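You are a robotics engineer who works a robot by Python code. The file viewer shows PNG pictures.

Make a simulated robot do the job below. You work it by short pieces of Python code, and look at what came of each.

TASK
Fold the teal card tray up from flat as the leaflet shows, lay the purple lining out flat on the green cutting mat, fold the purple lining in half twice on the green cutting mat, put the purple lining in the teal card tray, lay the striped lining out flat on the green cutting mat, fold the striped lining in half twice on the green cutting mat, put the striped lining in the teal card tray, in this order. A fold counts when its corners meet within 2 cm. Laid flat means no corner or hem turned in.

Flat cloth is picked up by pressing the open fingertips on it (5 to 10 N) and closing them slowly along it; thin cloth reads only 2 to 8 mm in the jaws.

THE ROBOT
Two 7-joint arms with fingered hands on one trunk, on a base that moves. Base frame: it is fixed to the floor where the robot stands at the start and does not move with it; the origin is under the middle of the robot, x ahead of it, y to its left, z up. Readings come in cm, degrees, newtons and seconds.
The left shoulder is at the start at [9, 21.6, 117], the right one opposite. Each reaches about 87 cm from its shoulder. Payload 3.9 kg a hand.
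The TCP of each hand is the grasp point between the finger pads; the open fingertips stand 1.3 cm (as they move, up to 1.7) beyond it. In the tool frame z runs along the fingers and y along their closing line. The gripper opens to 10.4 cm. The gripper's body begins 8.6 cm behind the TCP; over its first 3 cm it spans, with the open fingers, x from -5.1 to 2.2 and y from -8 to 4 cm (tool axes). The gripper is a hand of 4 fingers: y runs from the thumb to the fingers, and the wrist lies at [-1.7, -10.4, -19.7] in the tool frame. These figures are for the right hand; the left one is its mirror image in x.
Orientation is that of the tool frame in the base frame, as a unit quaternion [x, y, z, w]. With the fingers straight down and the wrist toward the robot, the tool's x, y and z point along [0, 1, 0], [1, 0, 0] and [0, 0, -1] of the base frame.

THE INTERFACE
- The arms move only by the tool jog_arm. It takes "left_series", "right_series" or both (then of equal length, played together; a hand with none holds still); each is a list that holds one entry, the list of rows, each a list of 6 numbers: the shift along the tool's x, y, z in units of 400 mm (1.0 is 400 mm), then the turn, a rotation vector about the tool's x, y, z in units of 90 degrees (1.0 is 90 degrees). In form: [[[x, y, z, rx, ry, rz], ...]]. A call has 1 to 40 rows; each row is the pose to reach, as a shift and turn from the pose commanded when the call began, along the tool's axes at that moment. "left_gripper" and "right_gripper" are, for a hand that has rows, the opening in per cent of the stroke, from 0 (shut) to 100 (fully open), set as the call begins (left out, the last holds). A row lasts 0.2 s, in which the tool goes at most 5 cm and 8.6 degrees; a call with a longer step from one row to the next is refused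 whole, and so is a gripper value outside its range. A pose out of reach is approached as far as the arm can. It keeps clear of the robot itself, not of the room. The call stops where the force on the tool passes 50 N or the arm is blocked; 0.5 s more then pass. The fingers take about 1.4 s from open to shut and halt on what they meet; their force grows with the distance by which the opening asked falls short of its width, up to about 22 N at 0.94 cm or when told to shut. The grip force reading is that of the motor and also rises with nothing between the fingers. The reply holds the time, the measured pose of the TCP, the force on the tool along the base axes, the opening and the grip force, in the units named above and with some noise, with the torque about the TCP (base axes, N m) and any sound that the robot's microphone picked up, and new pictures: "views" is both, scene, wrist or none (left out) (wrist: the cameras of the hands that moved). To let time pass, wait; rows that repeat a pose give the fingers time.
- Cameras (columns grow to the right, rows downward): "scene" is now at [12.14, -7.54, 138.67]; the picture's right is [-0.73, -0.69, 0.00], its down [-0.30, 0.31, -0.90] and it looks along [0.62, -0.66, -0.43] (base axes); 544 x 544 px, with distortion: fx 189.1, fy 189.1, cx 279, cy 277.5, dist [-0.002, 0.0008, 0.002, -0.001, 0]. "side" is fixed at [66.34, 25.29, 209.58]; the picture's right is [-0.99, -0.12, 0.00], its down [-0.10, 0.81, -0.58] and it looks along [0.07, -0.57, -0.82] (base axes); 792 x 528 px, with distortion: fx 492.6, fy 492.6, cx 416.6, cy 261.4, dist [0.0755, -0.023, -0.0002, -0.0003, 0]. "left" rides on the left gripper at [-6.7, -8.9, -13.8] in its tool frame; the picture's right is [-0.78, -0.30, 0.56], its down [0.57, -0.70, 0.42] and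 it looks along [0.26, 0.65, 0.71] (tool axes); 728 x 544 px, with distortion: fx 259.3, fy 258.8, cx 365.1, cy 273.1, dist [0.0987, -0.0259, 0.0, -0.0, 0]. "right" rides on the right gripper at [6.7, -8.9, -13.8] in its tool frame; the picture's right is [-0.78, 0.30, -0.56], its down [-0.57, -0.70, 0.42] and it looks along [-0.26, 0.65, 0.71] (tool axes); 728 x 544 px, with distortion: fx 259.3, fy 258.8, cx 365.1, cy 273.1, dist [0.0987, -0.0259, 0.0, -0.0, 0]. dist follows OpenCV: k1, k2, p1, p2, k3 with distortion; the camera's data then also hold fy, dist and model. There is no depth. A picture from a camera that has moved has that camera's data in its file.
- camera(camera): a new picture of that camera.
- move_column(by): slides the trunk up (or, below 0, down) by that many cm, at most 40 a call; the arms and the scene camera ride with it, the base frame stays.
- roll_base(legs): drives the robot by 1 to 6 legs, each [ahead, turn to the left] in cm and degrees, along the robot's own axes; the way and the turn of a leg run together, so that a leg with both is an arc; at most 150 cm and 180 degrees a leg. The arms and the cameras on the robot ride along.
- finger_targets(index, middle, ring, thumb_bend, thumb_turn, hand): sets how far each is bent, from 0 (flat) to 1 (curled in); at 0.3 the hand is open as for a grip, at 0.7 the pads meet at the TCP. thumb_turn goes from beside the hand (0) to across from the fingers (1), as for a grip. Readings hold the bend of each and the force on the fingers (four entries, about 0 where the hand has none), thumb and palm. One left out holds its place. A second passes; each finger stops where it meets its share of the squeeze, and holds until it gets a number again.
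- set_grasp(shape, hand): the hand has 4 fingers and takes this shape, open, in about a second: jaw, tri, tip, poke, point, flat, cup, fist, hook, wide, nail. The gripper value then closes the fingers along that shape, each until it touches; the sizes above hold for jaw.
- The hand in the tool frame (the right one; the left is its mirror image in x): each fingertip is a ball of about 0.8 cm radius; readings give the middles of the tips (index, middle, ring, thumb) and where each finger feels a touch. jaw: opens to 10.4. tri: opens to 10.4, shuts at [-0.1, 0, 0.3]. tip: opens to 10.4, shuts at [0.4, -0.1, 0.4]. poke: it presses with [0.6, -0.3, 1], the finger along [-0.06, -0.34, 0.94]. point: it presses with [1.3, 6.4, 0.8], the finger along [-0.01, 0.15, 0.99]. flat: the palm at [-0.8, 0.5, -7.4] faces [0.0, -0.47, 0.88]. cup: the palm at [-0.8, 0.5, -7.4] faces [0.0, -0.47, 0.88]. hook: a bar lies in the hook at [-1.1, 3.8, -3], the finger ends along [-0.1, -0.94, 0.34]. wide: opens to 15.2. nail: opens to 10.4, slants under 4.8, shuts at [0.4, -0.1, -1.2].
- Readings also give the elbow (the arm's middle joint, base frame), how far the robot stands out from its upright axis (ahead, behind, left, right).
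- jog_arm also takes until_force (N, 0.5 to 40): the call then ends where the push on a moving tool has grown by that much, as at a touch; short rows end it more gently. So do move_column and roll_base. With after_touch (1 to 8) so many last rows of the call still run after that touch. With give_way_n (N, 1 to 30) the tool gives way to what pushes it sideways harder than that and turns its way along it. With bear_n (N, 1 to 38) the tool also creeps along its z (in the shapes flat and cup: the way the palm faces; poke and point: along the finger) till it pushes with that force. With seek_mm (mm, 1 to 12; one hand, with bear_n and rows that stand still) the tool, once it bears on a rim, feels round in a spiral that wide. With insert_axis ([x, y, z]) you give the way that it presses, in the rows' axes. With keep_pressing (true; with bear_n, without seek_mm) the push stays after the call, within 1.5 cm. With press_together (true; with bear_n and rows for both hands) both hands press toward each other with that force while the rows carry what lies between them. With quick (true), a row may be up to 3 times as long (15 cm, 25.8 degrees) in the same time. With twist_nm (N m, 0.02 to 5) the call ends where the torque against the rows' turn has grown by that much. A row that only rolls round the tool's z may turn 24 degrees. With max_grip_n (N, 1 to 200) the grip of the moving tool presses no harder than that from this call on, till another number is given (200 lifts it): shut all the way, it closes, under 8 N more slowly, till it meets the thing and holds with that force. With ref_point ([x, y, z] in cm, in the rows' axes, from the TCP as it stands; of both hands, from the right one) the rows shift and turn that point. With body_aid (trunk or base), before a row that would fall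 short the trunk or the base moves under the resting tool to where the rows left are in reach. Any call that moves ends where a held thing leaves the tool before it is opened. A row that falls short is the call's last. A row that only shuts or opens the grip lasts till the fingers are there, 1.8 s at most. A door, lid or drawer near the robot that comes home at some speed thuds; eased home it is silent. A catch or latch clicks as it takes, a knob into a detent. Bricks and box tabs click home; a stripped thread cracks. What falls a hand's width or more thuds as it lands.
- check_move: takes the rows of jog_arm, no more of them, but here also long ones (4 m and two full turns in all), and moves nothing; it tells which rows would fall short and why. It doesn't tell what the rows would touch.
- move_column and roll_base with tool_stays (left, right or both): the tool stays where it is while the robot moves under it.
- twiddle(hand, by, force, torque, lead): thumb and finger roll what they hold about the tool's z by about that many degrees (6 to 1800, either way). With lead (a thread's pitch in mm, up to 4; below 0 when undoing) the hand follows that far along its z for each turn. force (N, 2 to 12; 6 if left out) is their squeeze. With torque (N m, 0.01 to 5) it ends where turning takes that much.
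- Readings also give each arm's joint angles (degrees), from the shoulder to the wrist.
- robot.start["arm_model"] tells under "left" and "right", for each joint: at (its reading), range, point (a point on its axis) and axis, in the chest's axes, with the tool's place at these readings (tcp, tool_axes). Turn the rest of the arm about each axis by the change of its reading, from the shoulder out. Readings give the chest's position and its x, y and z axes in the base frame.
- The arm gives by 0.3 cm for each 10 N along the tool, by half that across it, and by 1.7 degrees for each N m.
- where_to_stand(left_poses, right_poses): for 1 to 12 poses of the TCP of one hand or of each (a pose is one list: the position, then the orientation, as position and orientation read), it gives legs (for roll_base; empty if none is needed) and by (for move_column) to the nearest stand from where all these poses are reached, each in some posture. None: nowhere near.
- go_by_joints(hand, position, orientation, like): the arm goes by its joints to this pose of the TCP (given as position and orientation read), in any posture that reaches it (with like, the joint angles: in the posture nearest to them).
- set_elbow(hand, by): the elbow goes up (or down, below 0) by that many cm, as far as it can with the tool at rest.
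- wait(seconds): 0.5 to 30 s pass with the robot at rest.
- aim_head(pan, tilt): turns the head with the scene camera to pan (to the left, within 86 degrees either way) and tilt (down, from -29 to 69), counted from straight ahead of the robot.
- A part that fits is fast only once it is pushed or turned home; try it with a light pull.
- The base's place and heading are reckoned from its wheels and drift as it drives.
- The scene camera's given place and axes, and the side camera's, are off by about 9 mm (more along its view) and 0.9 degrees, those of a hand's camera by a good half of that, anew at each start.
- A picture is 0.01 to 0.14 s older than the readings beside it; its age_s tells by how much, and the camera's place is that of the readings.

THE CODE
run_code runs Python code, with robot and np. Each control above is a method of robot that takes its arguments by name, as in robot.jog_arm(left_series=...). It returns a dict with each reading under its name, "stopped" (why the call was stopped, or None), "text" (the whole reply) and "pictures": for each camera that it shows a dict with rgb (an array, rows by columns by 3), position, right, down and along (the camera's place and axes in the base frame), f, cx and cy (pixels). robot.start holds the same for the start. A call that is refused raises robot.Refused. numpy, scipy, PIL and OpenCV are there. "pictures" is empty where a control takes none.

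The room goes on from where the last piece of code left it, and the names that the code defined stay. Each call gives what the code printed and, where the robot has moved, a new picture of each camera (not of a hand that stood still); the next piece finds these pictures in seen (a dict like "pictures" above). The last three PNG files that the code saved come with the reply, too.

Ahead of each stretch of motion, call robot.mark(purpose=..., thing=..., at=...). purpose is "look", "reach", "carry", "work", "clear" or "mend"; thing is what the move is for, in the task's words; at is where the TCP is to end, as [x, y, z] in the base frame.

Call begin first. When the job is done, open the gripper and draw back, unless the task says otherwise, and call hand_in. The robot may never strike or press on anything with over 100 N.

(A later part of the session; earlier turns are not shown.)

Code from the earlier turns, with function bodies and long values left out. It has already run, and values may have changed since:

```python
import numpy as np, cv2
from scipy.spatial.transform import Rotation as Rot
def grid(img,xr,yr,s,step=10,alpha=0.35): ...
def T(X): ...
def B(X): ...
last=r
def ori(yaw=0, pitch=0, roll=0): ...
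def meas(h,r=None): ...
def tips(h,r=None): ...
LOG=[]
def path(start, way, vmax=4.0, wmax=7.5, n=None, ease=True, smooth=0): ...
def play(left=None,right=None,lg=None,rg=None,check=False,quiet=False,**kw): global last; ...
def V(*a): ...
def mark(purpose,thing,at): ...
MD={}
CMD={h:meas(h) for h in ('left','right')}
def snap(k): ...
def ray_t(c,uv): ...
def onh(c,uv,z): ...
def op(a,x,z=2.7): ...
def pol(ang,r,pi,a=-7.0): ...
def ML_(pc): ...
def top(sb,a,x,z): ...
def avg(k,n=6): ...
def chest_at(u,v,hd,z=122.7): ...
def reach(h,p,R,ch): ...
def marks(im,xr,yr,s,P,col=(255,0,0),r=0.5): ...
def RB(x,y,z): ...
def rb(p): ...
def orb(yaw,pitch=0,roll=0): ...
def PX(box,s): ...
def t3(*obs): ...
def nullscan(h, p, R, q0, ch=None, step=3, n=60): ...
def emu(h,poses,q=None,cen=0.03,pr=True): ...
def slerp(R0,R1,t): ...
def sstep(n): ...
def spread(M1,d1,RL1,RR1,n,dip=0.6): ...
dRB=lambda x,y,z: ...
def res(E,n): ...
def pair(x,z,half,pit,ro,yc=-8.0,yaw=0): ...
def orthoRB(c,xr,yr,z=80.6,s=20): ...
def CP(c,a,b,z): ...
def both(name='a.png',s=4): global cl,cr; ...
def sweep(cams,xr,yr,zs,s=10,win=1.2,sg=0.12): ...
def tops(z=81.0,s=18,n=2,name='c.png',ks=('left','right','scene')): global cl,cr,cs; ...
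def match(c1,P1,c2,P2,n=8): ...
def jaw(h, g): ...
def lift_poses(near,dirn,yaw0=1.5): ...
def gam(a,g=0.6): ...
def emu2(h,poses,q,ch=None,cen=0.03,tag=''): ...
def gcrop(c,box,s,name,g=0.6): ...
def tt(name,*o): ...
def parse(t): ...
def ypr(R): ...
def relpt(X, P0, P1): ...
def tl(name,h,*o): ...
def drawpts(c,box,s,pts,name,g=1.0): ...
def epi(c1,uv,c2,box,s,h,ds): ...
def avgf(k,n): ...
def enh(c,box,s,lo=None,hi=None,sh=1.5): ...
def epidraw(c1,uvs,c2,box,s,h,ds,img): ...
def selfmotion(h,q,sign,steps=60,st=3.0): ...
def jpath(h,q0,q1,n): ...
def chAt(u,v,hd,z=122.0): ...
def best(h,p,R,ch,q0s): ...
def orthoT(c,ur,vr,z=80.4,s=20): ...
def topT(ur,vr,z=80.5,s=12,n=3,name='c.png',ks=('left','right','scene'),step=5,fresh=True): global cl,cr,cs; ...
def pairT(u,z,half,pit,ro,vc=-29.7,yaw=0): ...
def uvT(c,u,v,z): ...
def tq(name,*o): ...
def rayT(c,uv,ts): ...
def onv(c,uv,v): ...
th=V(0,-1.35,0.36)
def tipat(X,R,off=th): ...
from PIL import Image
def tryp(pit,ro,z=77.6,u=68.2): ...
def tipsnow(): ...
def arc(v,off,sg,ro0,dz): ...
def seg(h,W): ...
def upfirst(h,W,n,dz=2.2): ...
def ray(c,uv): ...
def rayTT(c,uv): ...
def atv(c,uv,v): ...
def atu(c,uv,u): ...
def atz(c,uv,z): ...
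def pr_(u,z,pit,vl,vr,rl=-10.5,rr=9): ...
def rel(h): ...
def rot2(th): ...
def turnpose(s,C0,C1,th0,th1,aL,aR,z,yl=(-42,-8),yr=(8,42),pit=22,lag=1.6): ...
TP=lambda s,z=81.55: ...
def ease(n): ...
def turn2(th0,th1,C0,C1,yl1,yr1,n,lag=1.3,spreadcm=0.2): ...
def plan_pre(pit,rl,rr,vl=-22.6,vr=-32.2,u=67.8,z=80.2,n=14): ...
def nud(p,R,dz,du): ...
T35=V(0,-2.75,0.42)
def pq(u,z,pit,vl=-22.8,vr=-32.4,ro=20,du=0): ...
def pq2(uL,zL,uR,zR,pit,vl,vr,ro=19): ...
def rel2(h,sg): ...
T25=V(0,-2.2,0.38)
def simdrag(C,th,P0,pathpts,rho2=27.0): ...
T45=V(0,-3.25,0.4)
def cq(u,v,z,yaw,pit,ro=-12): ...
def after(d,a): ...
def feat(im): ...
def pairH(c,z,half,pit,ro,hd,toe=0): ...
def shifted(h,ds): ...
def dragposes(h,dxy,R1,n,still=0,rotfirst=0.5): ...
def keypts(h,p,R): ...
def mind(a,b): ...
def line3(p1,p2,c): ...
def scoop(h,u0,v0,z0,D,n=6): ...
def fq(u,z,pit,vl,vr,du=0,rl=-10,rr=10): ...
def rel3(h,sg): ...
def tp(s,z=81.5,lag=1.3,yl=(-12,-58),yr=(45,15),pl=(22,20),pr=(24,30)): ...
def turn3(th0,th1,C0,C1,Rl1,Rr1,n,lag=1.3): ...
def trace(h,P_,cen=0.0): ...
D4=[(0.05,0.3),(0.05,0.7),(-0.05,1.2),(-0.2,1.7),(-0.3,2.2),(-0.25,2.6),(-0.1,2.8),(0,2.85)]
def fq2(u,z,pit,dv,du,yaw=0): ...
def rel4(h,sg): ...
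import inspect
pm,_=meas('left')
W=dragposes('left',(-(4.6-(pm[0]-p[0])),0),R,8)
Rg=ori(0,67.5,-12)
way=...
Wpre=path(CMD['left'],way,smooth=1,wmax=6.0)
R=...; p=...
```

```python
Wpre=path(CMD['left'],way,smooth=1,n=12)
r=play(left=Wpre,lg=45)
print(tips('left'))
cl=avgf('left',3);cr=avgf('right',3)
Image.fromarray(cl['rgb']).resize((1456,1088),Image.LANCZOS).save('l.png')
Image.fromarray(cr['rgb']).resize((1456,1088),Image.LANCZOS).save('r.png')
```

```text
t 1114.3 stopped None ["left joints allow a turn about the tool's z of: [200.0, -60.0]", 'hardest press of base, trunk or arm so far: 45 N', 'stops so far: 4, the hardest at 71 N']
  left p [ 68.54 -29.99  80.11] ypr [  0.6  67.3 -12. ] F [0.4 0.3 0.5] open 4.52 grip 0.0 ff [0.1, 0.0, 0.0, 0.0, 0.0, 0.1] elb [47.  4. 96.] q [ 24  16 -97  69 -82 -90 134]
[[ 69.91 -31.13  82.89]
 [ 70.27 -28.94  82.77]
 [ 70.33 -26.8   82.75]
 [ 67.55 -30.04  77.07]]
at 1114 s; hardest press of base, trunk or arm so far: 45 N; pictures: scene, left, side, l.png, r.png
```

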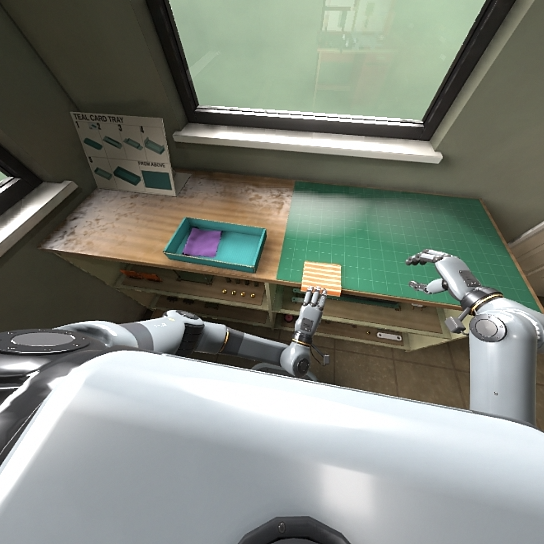

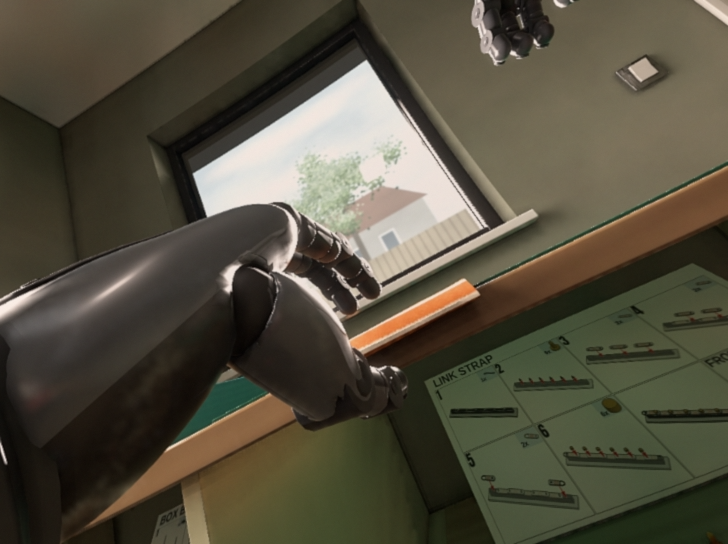

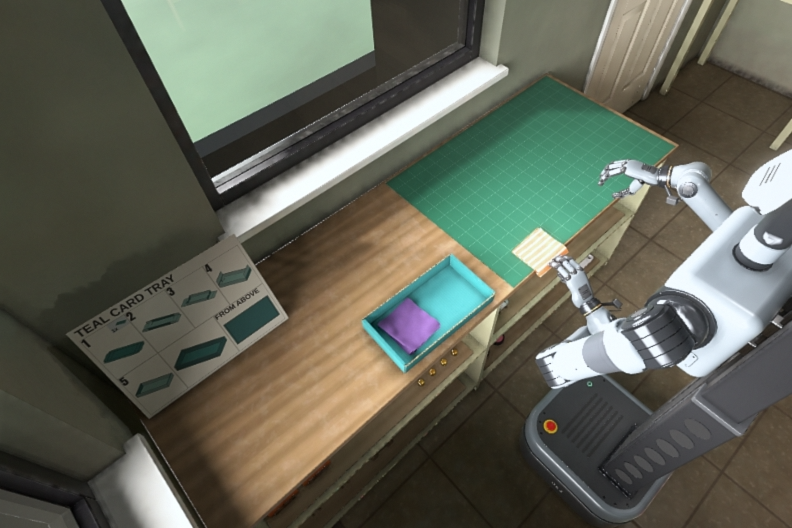

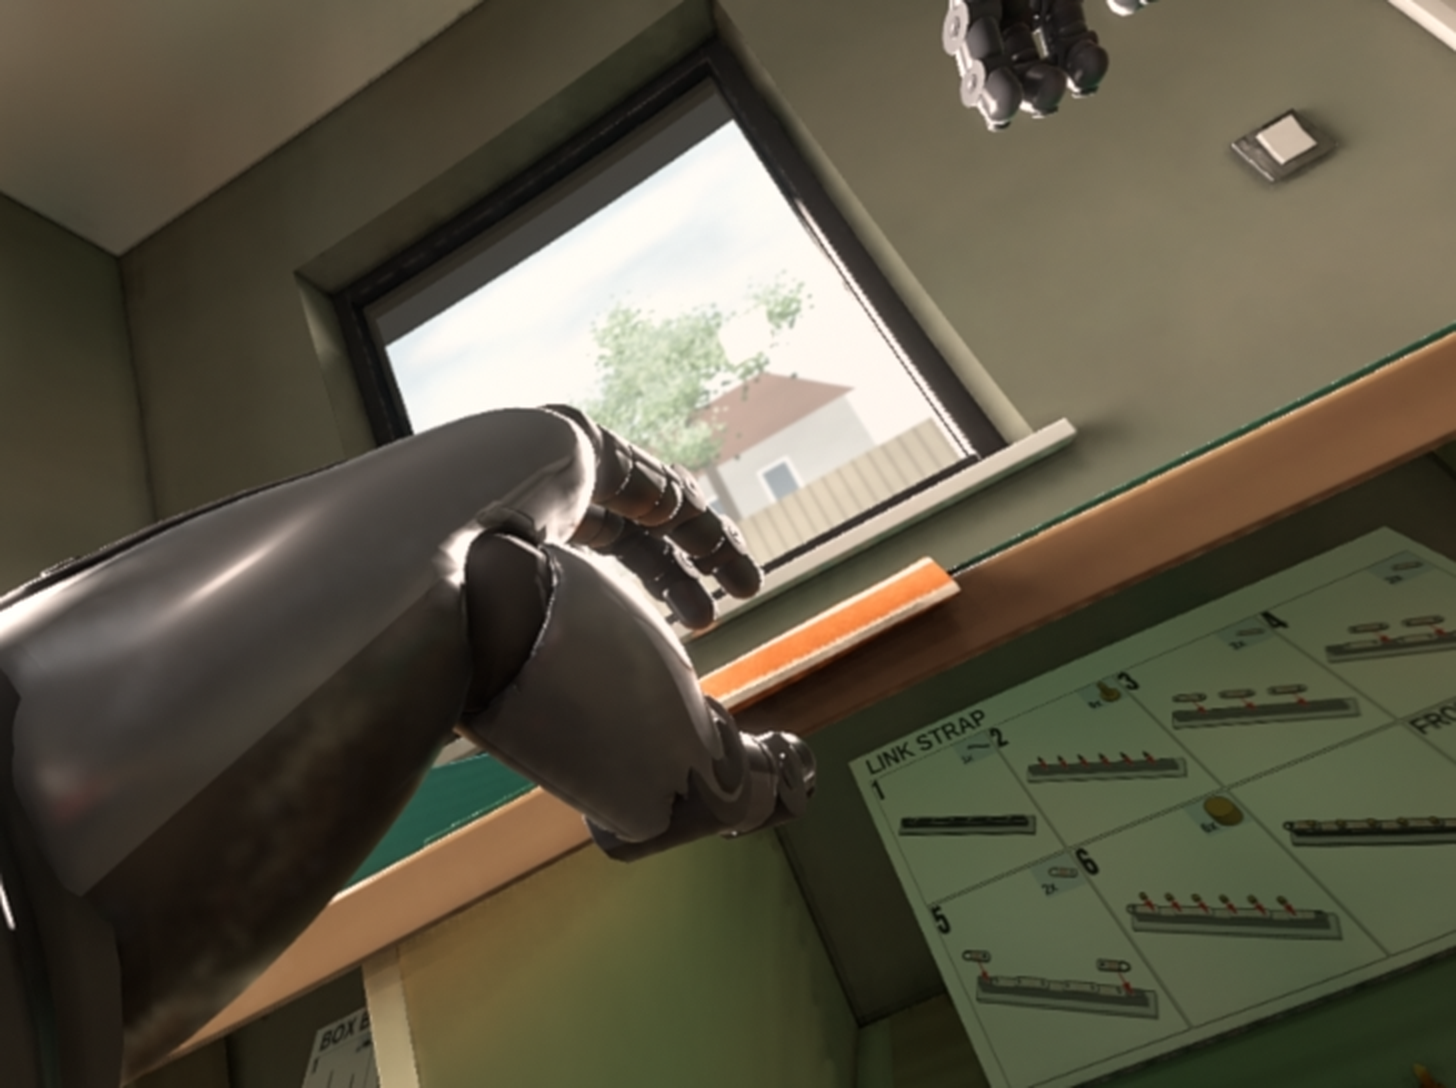

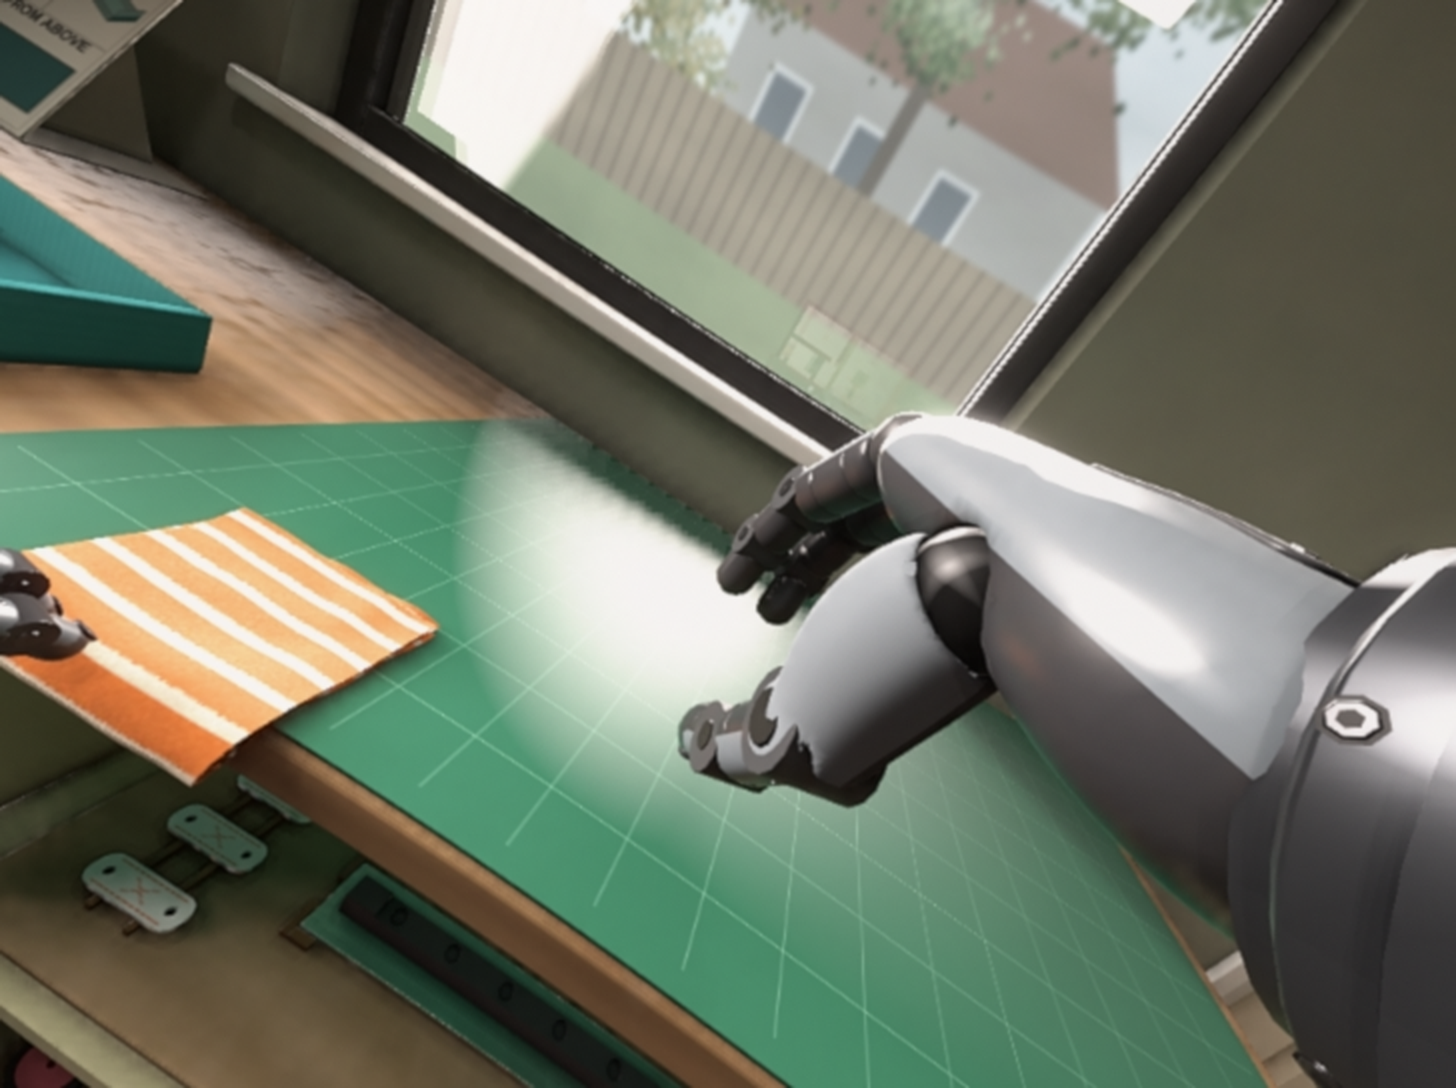

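```python
tq('foldR',(cl,(479,295)),(cr,(96,392.5)))
for uv in [(479,295),(420,324),(365,352)]:
    print(atu(cl,uv,70.2))
print(atz(cr,(96,392.5),79.7))
```

```text
foldR [ 70.68 -37.2   79.24] [0.07 0.07]
[ 70.2  -37.04  79.25]
[ 70.2  -32.91  79.23]
[ 70.2  -28.77  79.2 ]
[ 70.39 -37.52  79.7 ]
at 1114 s; hardest press of base, trunk or arm so far: 45 N; pictures: none, as the robot has not moved
```

```python
Wsc=scoop('left',71.7,-30.2,76.85,D4)
mark('reach','striped lining',Wsc[-1][0])
r=play(left=Wsc,until_force=12)
print(tips('left'))
cl=avgf('left',3);cr=avgf('right',3)
a=Image.fromarray(cl['rgb'][200:460,230:560]).resize((990,780),Image.LANCZOS)
b=Image.fromarray(cr['rgb'][200:460,0:260]).resize((780,780),Image.LANCZOS)
Image.fromarray(np.hstack([np.array(a),np.array(b)])).save('l.png')
```

```text
t 1118.1 stopped None ["left joints allow a turn about the tool's z of: [180.0, -60.0]", 'hardest press of base, trunk or arm so far: 45 N', 'stops so far: 4, the hardest at 71 N']
  left p [ 72.61 -30.11  82.66] ypr [  0.4  66.9 -11.7] F [-0.5 -0.7  0.4] open 4.52 grip 0.0 ff [0.0, 0.1, 0.0, 0.0, 0.0, 0.0] elb [49.  5. 98.] q [ 28  18 -95  72 -79 -87 132]
[[ 74.   -31.25  85.43]
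 [ 74.35 -29.06  85.31]
 [ 74.41 -26.92  85.29]
 [ 71.61 -30.15  79.62]]
at 1118 s; hardest press of base, trunk or arm so far: 45 N; pictures: scene, left, side, l.png
```

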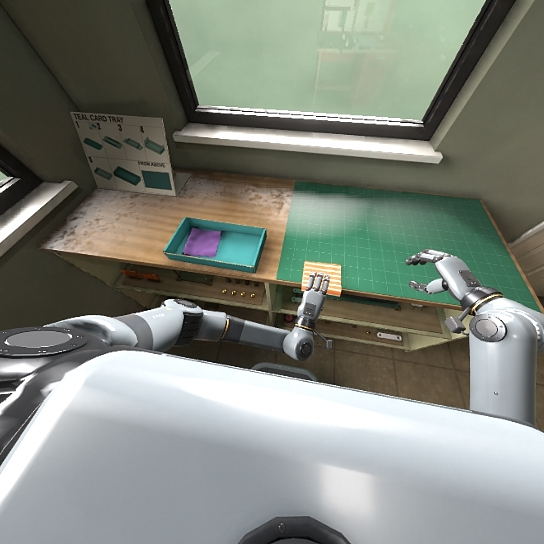

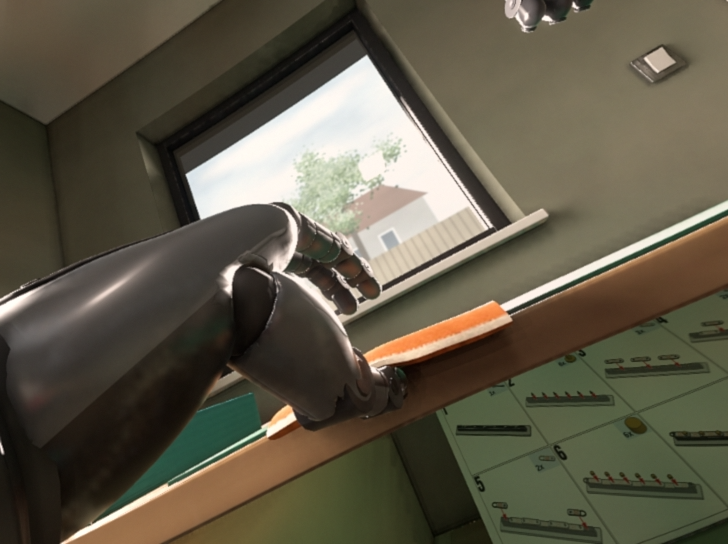

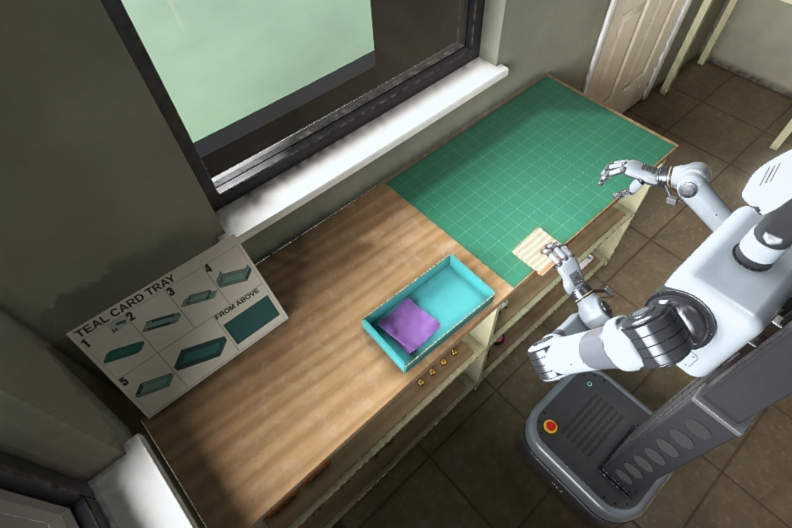

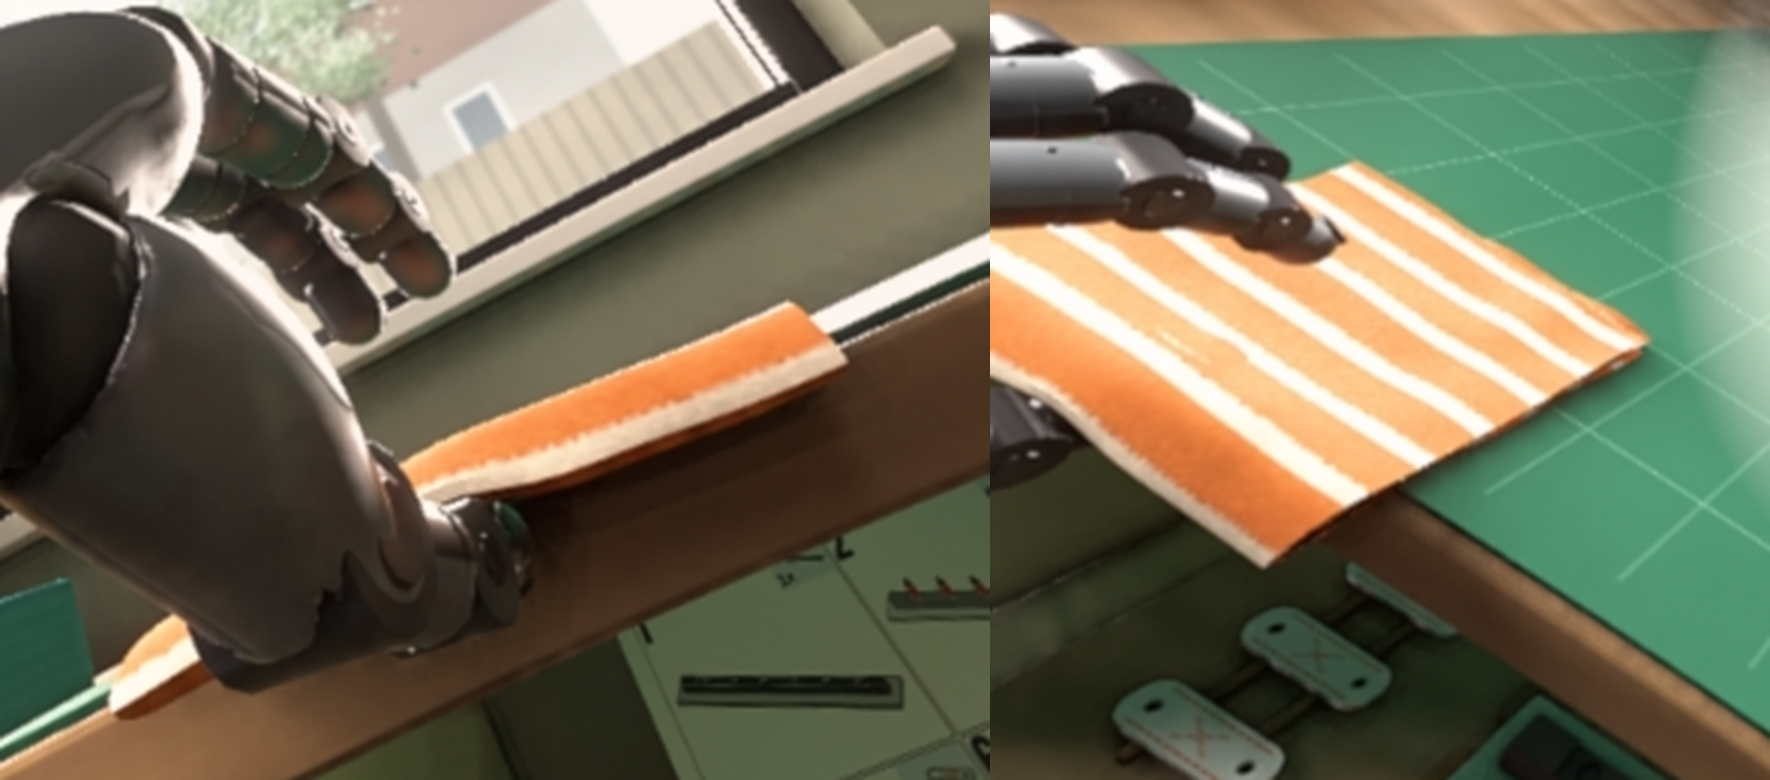

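```python
ds=[(-0.4*s,0,-0.2*s) for s in (0.15,0.35,0.55,0.75,0.9,1,1,1,1)]
r=play(left=shifted('left',ds),lg=0,max_grip_n=9)
print(tips('left'))
cl=avgf('left',3);cr=avgf('right',3)
a=Image.fromarray(cl['rgb'][200:460,230:560]).resize((990,780),Image.LANCZOS)
b=Image.fromarray(cr['rgb'][200:460,0:260]).resize((780,780),Image.LANCZOS)
Image.fromarray(np.hstack([np.array(a),np.array(b)])).save('l.png')
```

```text
t 1121.5 stopped None ["left joints allow a turn about the tool's z of: [180.0, -60.0]", 'hardest press of base, trunk or arm so far: 45 N', 'stops so far: 4, the hardest at 71 N']
  left p [ 72.27 -30.16  82.5 ] ypr [  0.2  67.  -11.7] F [-0.2 -0.3  0.5] open 0.0 grip 8.9 ff [0.0, 0.1, 0.0, 0.0, 0.0, 0.1] elb [49.  5. 97.] q [ 28  18 -95  72 -79 -87 132]
[[ 72.7  -30.93  82.77]
 [ 72.91 -29.1   82.53]
 [ 72.85 -27.29  82.45]
 [ 72.23 -30.12  81.33]]
at 1123 s; hardest press of base, trunk or arm so far: 45 N; pictures: scene, left, side, l.png
```

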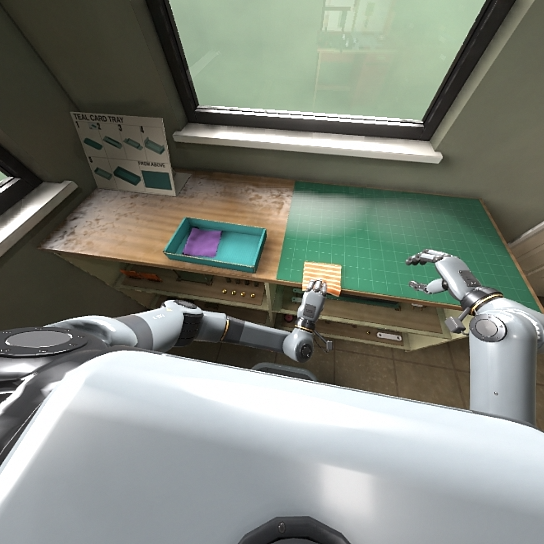

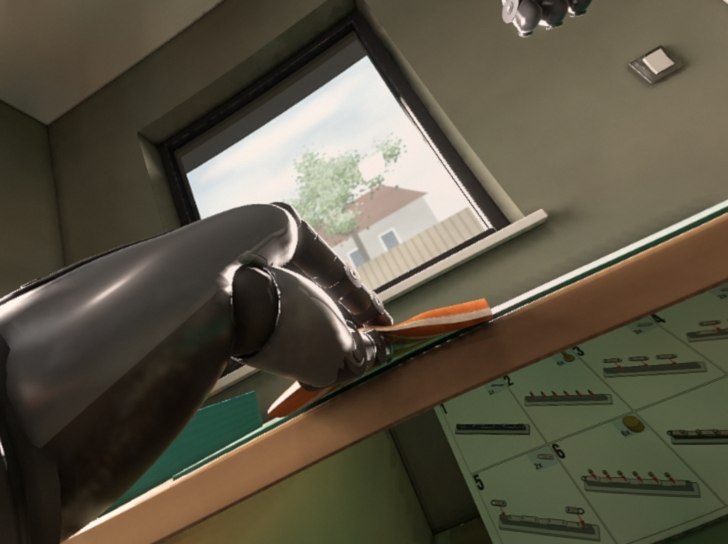

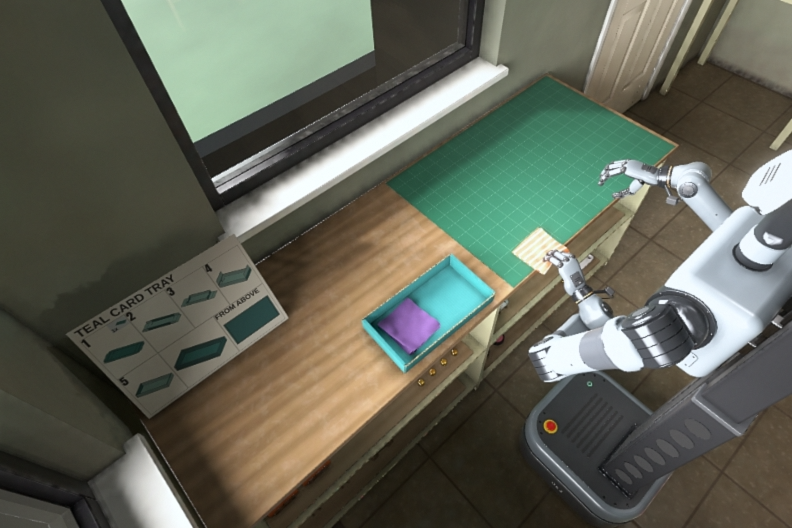

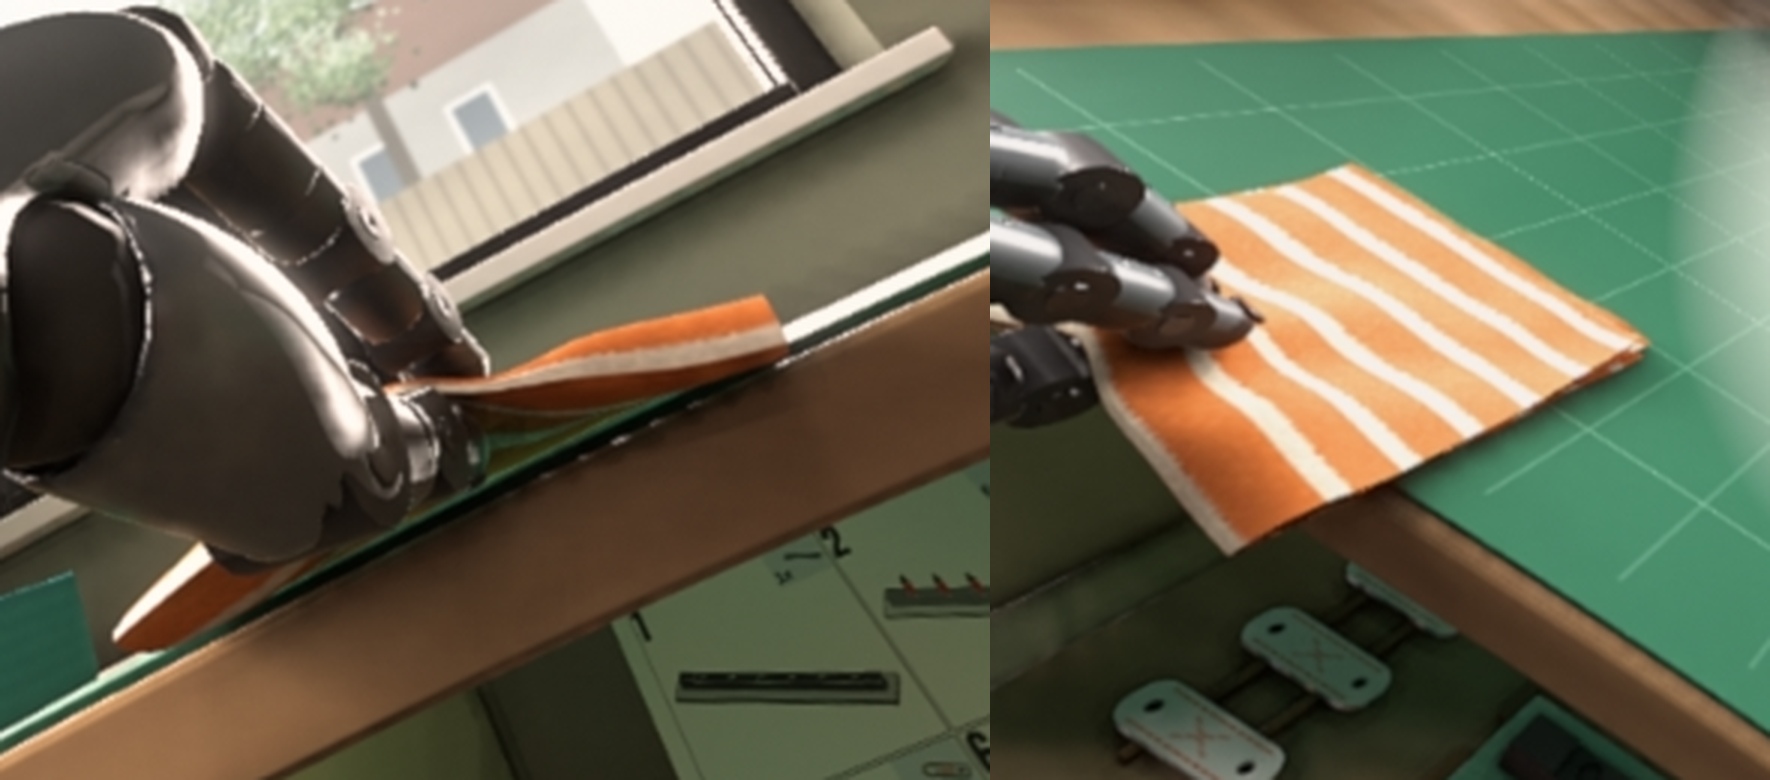

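```python
import re,ast
def parse(t,key):
    m=re.search(key+r'[^\[\n]*(\[[^\]]*\])',t)
    return np.array(ast.literal_eval(m.group(1))) if m else None
print(LOG[-1][:1500])
```

```text
time_s: 1121.5
left_position: [35.91, -69.59, 82.5]
left_orientation: [0.776, 0.298, 0.154, 0.534]
left_contact_force: [-0.4, -0.1, 0.5]
left_mean force: [0.31, -0.33, 0.07]
left_wrist_torque: [0.01, 0.02, -0.01]
left_opening: 0.0
left_grip_force: 8.9
left_shape: jaw
left_bend: [0.7, 0.71, 0.72, 0.7, 1.0]
left_finger forces: [0.0, 0.1, 0.0, 0.0, 0.0, 0.1]
left_fingertips: [[-0.69, 0.42, 0.44], [1.16, 0.28, 0.35], [2.93, 0.18, -0.05], [0.13, -1.09, 0.4]]
left_joint angles: [27.9, 17.7, -95.0, 72.3, -79.1, -87.0, 132.5]
left_elbow: [40.51, -27.35, 97.31]
right_position: [21.56, -86.24, 96.86]
right_orientation: [0.822, 0.501, 0.201, 0.181]
right_contact_force: [-0.1, -0.1, 0.1]
right_mean force: [-0.03, 0.01, -0.07]
right_wrist_torque: [0.02, 0.0, -0.03]
right_opening: 4.1
right_grip_force: 0.0
right_shape: jaw
right_bend: [0.54, 0.54, 0.54, 0.54, 1.0]
right_finger forces: [0.1, 0.1, 0.0, 0.0, 0.0, 0.0]
right_fingertips: [[0.95, 2.77, 0.39], [-1.08, 2.77, 0.41], [-3.25, 2.77, -0.03], [0.0, -3.02, 0.26]]
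right_joint angles: [-29.8, 20.7, 12.9, 143.2, 49.1, -49.7, -10.2]
right_elbow: [-19.01, -55.63, 98.26]
left joints allow a turn about the tool's z of: [180.0, -60.0]
trunk travel left (down, up): [-67.8, 26.2]
robot x, y, heading: [6.74, -34.15, -40.5]
stands out: [49.7, 24.1, 34.7, 43.0]
chest position: [6.74, -34.42, 122.49]
chest axes: [[0.7621, -0.6475, -0.0001], [0.6475, 0.7621, 0.0001], [0.0, -0.0001, 1.0]]
head pan, tilt: [10.0, 60.1]
hardest press of base, trunk or arm
at 1123 s; hardest press of base, trunk or arm so far: 45 N; pictures: none, as the robot has not moved
```

```python
cs=avgf('scene',4);cd=avgf('side',4)
ur=(68,100);vr=(-16,34);s=14
ims=[grid(orthoT(c,ur,vr,z,s),ur,vr,s,5,0.25) for c in (cs,cd) for z in (80.4,84.8)]
Image.fromarray(np.vstack([np.hstack(ims[:2]),np.hstack(ims[2:])])).save('c.png')
```

```text
at 1123 s; hardest press of base, trunk or arm so far: 45 N; pictures: c.png
```

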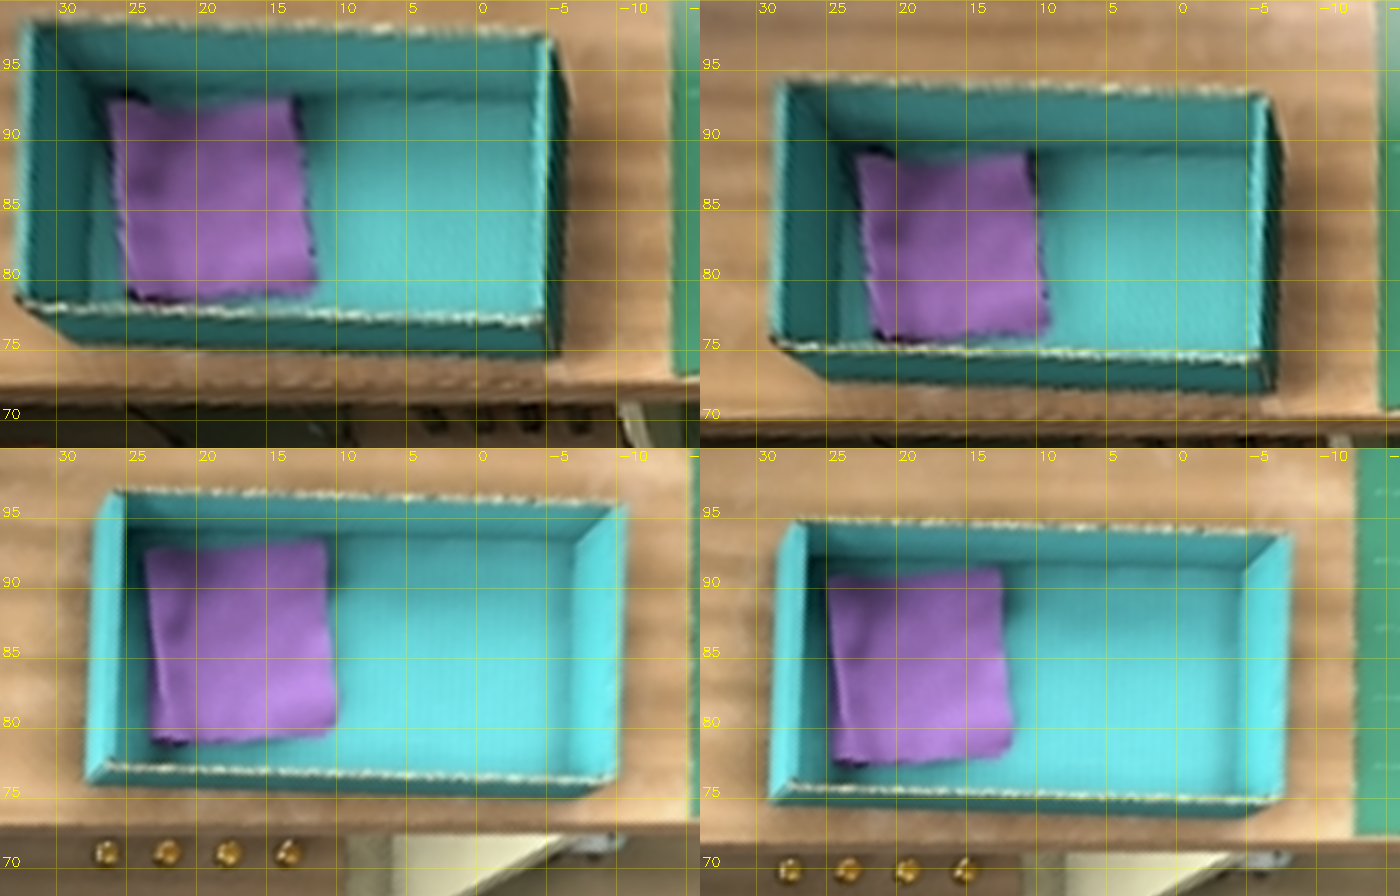

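```python
for i,t in enumerate(LOG):
    try:
        p=T(parse(t,'left_position:'))
        tt=float(re.search(r'time_s: ([\d.]+)',t).group(1))
        if 780<tt<1000 or True:
            qq=parse(t,'left_orientation:')
            if p[1]>-12 and tt>500 and p[2]<102 and p[0]>78:
                print(i,tt,p.round(1),qq,re.search(r'left_opening: ([\d.-]+)',t).group(1),parse(t,'left_joint angles:').round(),parse(t,'robot x, y, heading:'))
    except Exception as e: pass
```

```text
191 592.2 [89.5 -7.2 92. ] [ 1.   -0.05 -0.    0.02] 3.26 [  82.   98. -120.  138.   25.  -19.   59.] [ 23.08 -35.33 -58.2 ]
192 593.2 [89.5 -7.3 92. ] [ 1.   -0.05 -0.    0.02] 3.26 [  83.   98. -120.  138.   25.  -19.   59.] [ 23.08 -35.33 -58.2 ]
193 595.9 [89.5 -7.3 92. ] [ 1.   -0.05 -0.    0.02] 3.26 [  83.   98. -120.  138.   25.  -19.   59.] [ 23.08 -35.33 -58.2 ]
194 597.3 [89.5 -7.3 92. ] [ 1.   -0.05 -0.    0.02] 3.26 [  83.   98. -120.  138.   25.  -19.   59.] [ 23.08 -35.33 -58.2 ]
195 599.8 [89.5 -7.3 92. ] [ 1.   -0.05 -0.    0.02] 3.26 [  83.   98. -120.  138.   25.  -19.   59.] [ 23.08 -35.33 -58.2 ]
278 896.3 [85.1  0.8 95.1] [ 0.34  0.94 -0.04  0.1 ] 0.02 [  60.   55.  -70.  110.   50. -112.  157.] [  6.94 -34.62 -40.3 ]
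279 900.4 [85.3 15.6 85.2] [ 0.33  0.93 -0.13  0.06] 0.02 [ 44.  73. -69. 103.  49. -79. 146.] [  6.94 -34.62 -40.3 ]
280 901.9 [85.1 20.4 82.8] [ 0.32  0.93 -0.18  0.04] 0.02 [ 40.  75. -66.  96.  54. -68. 138.] [  6.94 -34.62 -40.3 ]
281 904.5 [85.2 22.  92. ] [ 0.32  0.93 -0.18  0.05] 2.74 [ 45.  84. -62. 104.  63. -74. 133.] [  6.94 -34.62 -40.3 ]
282 906.4 [82.9 37.7 92.1] [ 0.19  0.96 -0.17  0.07] 2.74 [ 45.  84. -62. 103.  63. -74. 133.] [ 16.38 -40.89 -24.5 ]
283 910.5 [107.6   9.3  88.4] [0.93 0.37 0.01 0.02] 3.91 [ 66.  41. -78.  72.  56. -38.  38.] [ 16.38 -40.89 -24.5 ]
284 912.6 [109.5   9.1  82. ] [ 0.92  0.4  -0.    0.01] 4.29 [ 64.  27. -79.  51.  60. -33.  32.] [ 16.38 -40.89 -24.5 ]
285 914.2 [109.6   9.1  81.4] [0.92 0.4  0.   0.01] 4.35 [ 64.  25. -79.  48.  61. -32.  31.] [ 16.38 -40.89 -24.5 ]
286 917.0 [109.5   9.   81.5] [0.92 0.4  0.   0.01] 0.0 [ 64.  25. -79.  48.  61. -33.  31.] [ 16.38 -40.89 -24.5 ]
at 1123 s; hardest press of base, trunk or arm so far: 45 N; pictures: none, as the robot has not moved
```

```python
Rtb=np.array([B(V(1,0,0))-B(V(0,0,0)),B(V(0,1,0))-B(V(0,0,0)),[0,0,1]]).T
for i in range(272,283):
    t=LOG[i];p=T(parse(t,'left_position:'));qq=parse(t,'left_orientation:')
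    R=Rtb.T@Rot.from_quat(qq).as_matrix()
    print(i,re.search(r'time_s: ([\d.]+)',t).group(1),p.round(1),ypr(R).round(0),re.search(r'left_opening: ([\d.-]+)',t).group(1),parse(t,'left_joint angles:').round(),T(parse(t,'left_elbow:')).round(),parse(t,'left_contact_force:'),parse(t,'chest position:'))
print(ypr(meas('left')[1]))
```

```text
272 877.3 [ 66.6 -26.9  80. ] [  1.  66. -14.] 4.62 [ -12.   16.  -53.   79. -132.  -59.  145.] [30.  6. 94.] [-0.8  0.7  0.1] [  6.71 -34.58 122.16]
273 878.3 [ 66.6 -26.9  80. ] [  1.  66. -14.] 4.62 [ -12.   16.  -53.   79. -132.  -59.  145.] [30.  6. 94.] [ 0.1 -1.   0.1] [  6.72 -34.59 122.16]
274 882.1 [ 66.6 -26.9  80. ] [  1.  66. -14.] 4.62 [ -12.   16.  -53.   79. -132.  -59.  145.] [30.  6. 94.] [0.5 1.  0.6] [  6.68 -34.57 122.16]
275 885.7 [ 72.2 -25.   80. ] [  1.  67. -12.] 4.62 [  -6.   15.  -50.   75. -130.  -57.  146.] [33.  6. 94.] [ 0.7  0.1 -0.6] [  6.66 -34.62 122.12]
276 887.4 [ 72.6 -25.   83.2] [  1.  67. -12.] 4.62 [  -8.   16.  -48.   83. -129.  -53.  142.] [32.  6. 94.] [ 0.   0.3 -0.2] [  6.66 -34.62 122.15]
277 889.5 [ 72.5 -25.1  83.2] [  1.  67. -12.] 0.02 [  -8.   16.  -48.   83. -129.  -53.  142.] [32.  6. 94.] [-0.3  0.2  0.7] [  6.65 -34.61 122.15]
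278 896.3 [85.1  0.8 95.1] [ 91.   0. -12.] 0.02 [  60.   55.  -70.  110.   50. -112.  157.] [ 58.  18. 117.] [ 0.1 -0.5 -0.3] [  6.62 -34.66 122.03]
279 900.4 [85.3 15.6 85.2] [ 90. -12. -12.] 0.02 [ 44.  73. -69. 103.  49. -79. 146.] [ 50.  25. 117.] [-0.2 -0.3  0.5] [  6.64 -34.51 122.12]
280 901.9 [85.1 20.4 82.8] [ 90. -18. -12.] 0.02 [ 40.  75. -66.  96.  54. -68. 138.] [ 48.  26. 117.] [-0.7  0.1 -0.6] [  6.63 -34.51 122.12]
281 904.5 [85.2 22.  92. ] [ 91. -18. -12.] 2.74 [ 45.  84. -62. 104.  63. -74. 133.] [ 46.  27. 122.] [-0.7 -0.3 -0.2] [  6.65 -34.51 122.42]
282 906.4 [82.9 37.7 92.1] [107. -18. -12.] 2.74 [ 45.  84. -62. 103.  63. -74. 133.] [ 45.  32. 122.] [-0.4  0.6 -0.1] [ 16.76 -41.06 122.57]
[  0.19  67.03 -11.72]
at 1123 s; hardest press of base, trunk or arm so far: 45 N; pictures: none, as the robot has not moved
```

```python
print(MD['left']['rng'])
wayA=[cq(73.3,-30.2,86.3,0,58),cq(76,-30.2,91,2,43),cq(79.5,-28.5,95,14,26),cq(82.5,-23.5,97,42,12),cq(84,-17,96.8,68,4),cq(84.3,-12,95.3,82,0)]
wayB=[cq(84.3,-7,92.6,89,-4),cq(84.3,-1.5,88,90,-9),cq(84.3,2.8,84.9,90,-13),cq(84.3,6.4,82.8,90,-18)]
WA=path(CMD['left'],wayA,vmax=2.0,wmax=4.8,smooth=2);print(len(WA))
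WB=path(WA[-1],wayB,vmax=1.4,wmax=4,smooth=1);print(len(WB))
q=np.array(last['left_joint angles'])
for k in range(0,len(WA),5): q=emu2('left',WA[k:k+5],q,tag='A%d'%k)
for k in range(0,len(WB),5): q=emu2('left',WB[k:k+5],q,tag='B%d'%k)
print(min(mind(w,CMD['right']) for w in WA+WB))
c=play(left=WA[1::2]+WB[1::2],check=True)
```

```text
[[ -66.  170.]
 [ -23.  147.]
 [-147.  147.]
 [   2.  144.]
 [-164.  164.]
 [-115.  115.]
 [-172.  172.]]
27
18
A0 left end [ 23.  24. -79.  98. -63. -72. 109.] maxstep 6 err 0.0 margin 31 elb [47.  8. 97.]
A5 left end [ 21.  12. -62. 106. -39. -81.  84.] maxstep 7 err 0.0 margin 34 elb [47.  3. 96.]
A10 left end [ 22.  -1. -50. 100. -37. -97.  82.] maxstep 3 err 0.0 margin 18 elb [47. -4. 96.]
A15 left end [  25.  -10.  -37.   92.  -41. -107.   88.] maxstep 3 err 0.0 margin 8 elb [48. -8. 98.]
A20 left end [  28.  -14.  -23.   86.  -44. -113.   97.] maxstep 3 err 0.0 margin 2 elb [49. -9. 99.]
A25 left end [  27.  -15.  -20.   86.  -45. -114.   99.] maxstep 2 err 0.0 margin 1 elb [ 49. -10.  99.]
B0 left end [  24.  -14.  -13.   88.  -44. -111.  101.] maxstep 2 err 0.0 margin 2 elb [48. -9. 98.]
B5 left end [  20.  -10.   -8.   90.  -38. -105.  100.] maxstep 2 err 0.0 margin 5 elb [46. -6. 97.]
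B10 left end [ 17.  -5.  -2.  91. -28. -99.  97.] maxstep 2 err 0.0 margin 11 elb [45. -3. 96.]
B15 left end [ 16.  -2.   2.  91. -22. -97.  95.] maxstep 3 err 0.0 margin 17 elb [45. -1. 95.]
16.7
every row is in reach
left fingertips at the last pose, as now bent (base frame): [[69.4, -49.4, 82.2], [67.9, -48.5, 81.9], [66.4, -47.4, 82.0], [67.8, -50.1, 82.5]]
at 1123 s; hardest press of base, trunk or arm so far: 45 N; pictures: scene, side
```

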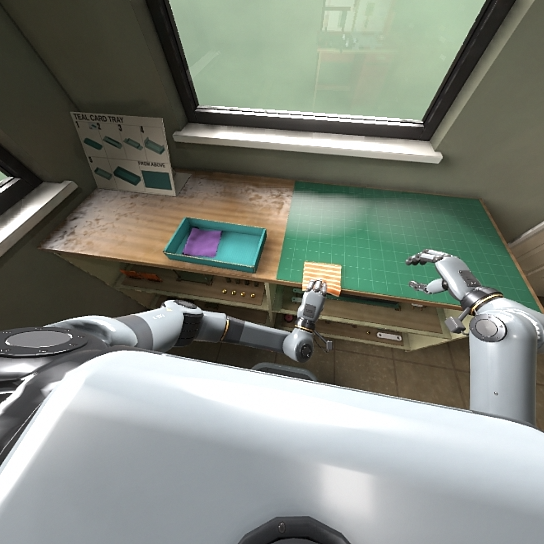

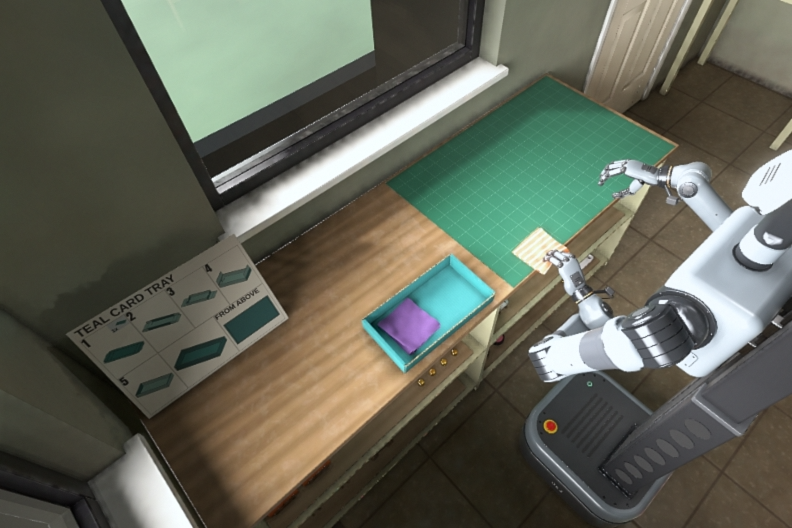

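```python
wayA=[cq(73.3,-30.2,86.3,0,58),cq(76,-30.2,91,2,42),cq(79.5,-28,94.8,13,22),cq(82.5,-22.5,96.5,40,4),cq(84,-16,96.2,66,-7),cq(84.3,-11,95,82,-12)]
wayB=[cq(84.3,-6.5,92.4,89,-14),cq(84.3,-1.2,88,90,-15),cq(84.3,3,84.9,90,-16.5),cq(84.3,6.4,82.8,90,-18)]
WA=path(CMD['left'],wayA,vmax=2.0,wmax=4.8,smooth=2);print(len(WA))
WB=path(WA[-1],wayB,vmax=1.4,wmax=4,smooth=1);print(len(WB))
q=np.array(last['left_joint angles'])
for k in range(0,len(WA),5): q=emu2('left',WA[k:k+5],q,tag='A%d'%k)
for k in range(0,len(WB),5): q=emu2('left',WB[k:k+5],q,tag='B%d'%k)
q=emu2('left',(WA[-8:]+WB)[::-1],[40,75,-66,96,54,-68,138],tag='up family, backwards')
print(min(mind(w,CMD['right']) for w in WA+WB))
c=play(left=WA,check=True)
```

```text
29
18
A0 left end [ 22.  24. -79.  98. -64. -72. 109.] maxstep 6 err 0.0 margin 31 elb [47.  9. 97.]
A5 left end [ 20.  15. -63. 108. -37. -79.  84.] maxstep 6 err 0.0 margin 36 elb [46.  4. 96.]
A10 left end [ 22.   2. -50. 104. -30. -95.  80.] maxstep 4 err 0.0 margin 20 elb [47. -2. 96.]
A15 left end [  25.   -6.  -37.   98.  -29. -107.   84.] maxstep 3 err 0.0 margin 8 elb [48. -6. 97.]
A20 left end [  27.  -11.  -24.   94.  -31. -113.   93.] maxstep 3 err 0.0 margin 2 elb [49. -8. 98.]
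A25 left end [  27.  -14.  -14.   92.  -35. -114.   98.] maxstep 3 err 0.08 margin 1 elb [49. -9. 99.]
B0 left end [  24.  -12.   -9.   93.  -34. -112.  100.] maxstep 1 err 0.0 margin 1 elb [48. -8. 98.]
B5 left end [  19.   -8.   -6.   93.  -30. -106.   99.] maxstep 1 err 0.0 margin 4 elb [46. -5. 96.]
B10 left end [ 16.  -3.  -1.  92. -24. -99.  97.] maxstep 1 err 0.0 margin 11 elb [45. -2. 96.]
B15 left end [ 16.  -1.   0.  91. -21. -97.  96.] maxstep 1 err 0.0 margin 17 elb [45. -1. 95.]
up family, backwards left end [  69.   39.  -78.  112.   44. -104.  144.] maxstep 14 err 0.0 margin 5 elb [ 63.  10. 117.]
17.6
every row is in reach
left fingertips at the last pose, as now bent (base frame): [[58.2, -62.9, 94.4], [56.9, -61.8, 94.0], [55.5, -60.5, 94.1], [56.6, -63.4, 94.5]]
at 1123 s; hardest press of base, trunk or arm so far: 45 N; pictures: scene, side
```

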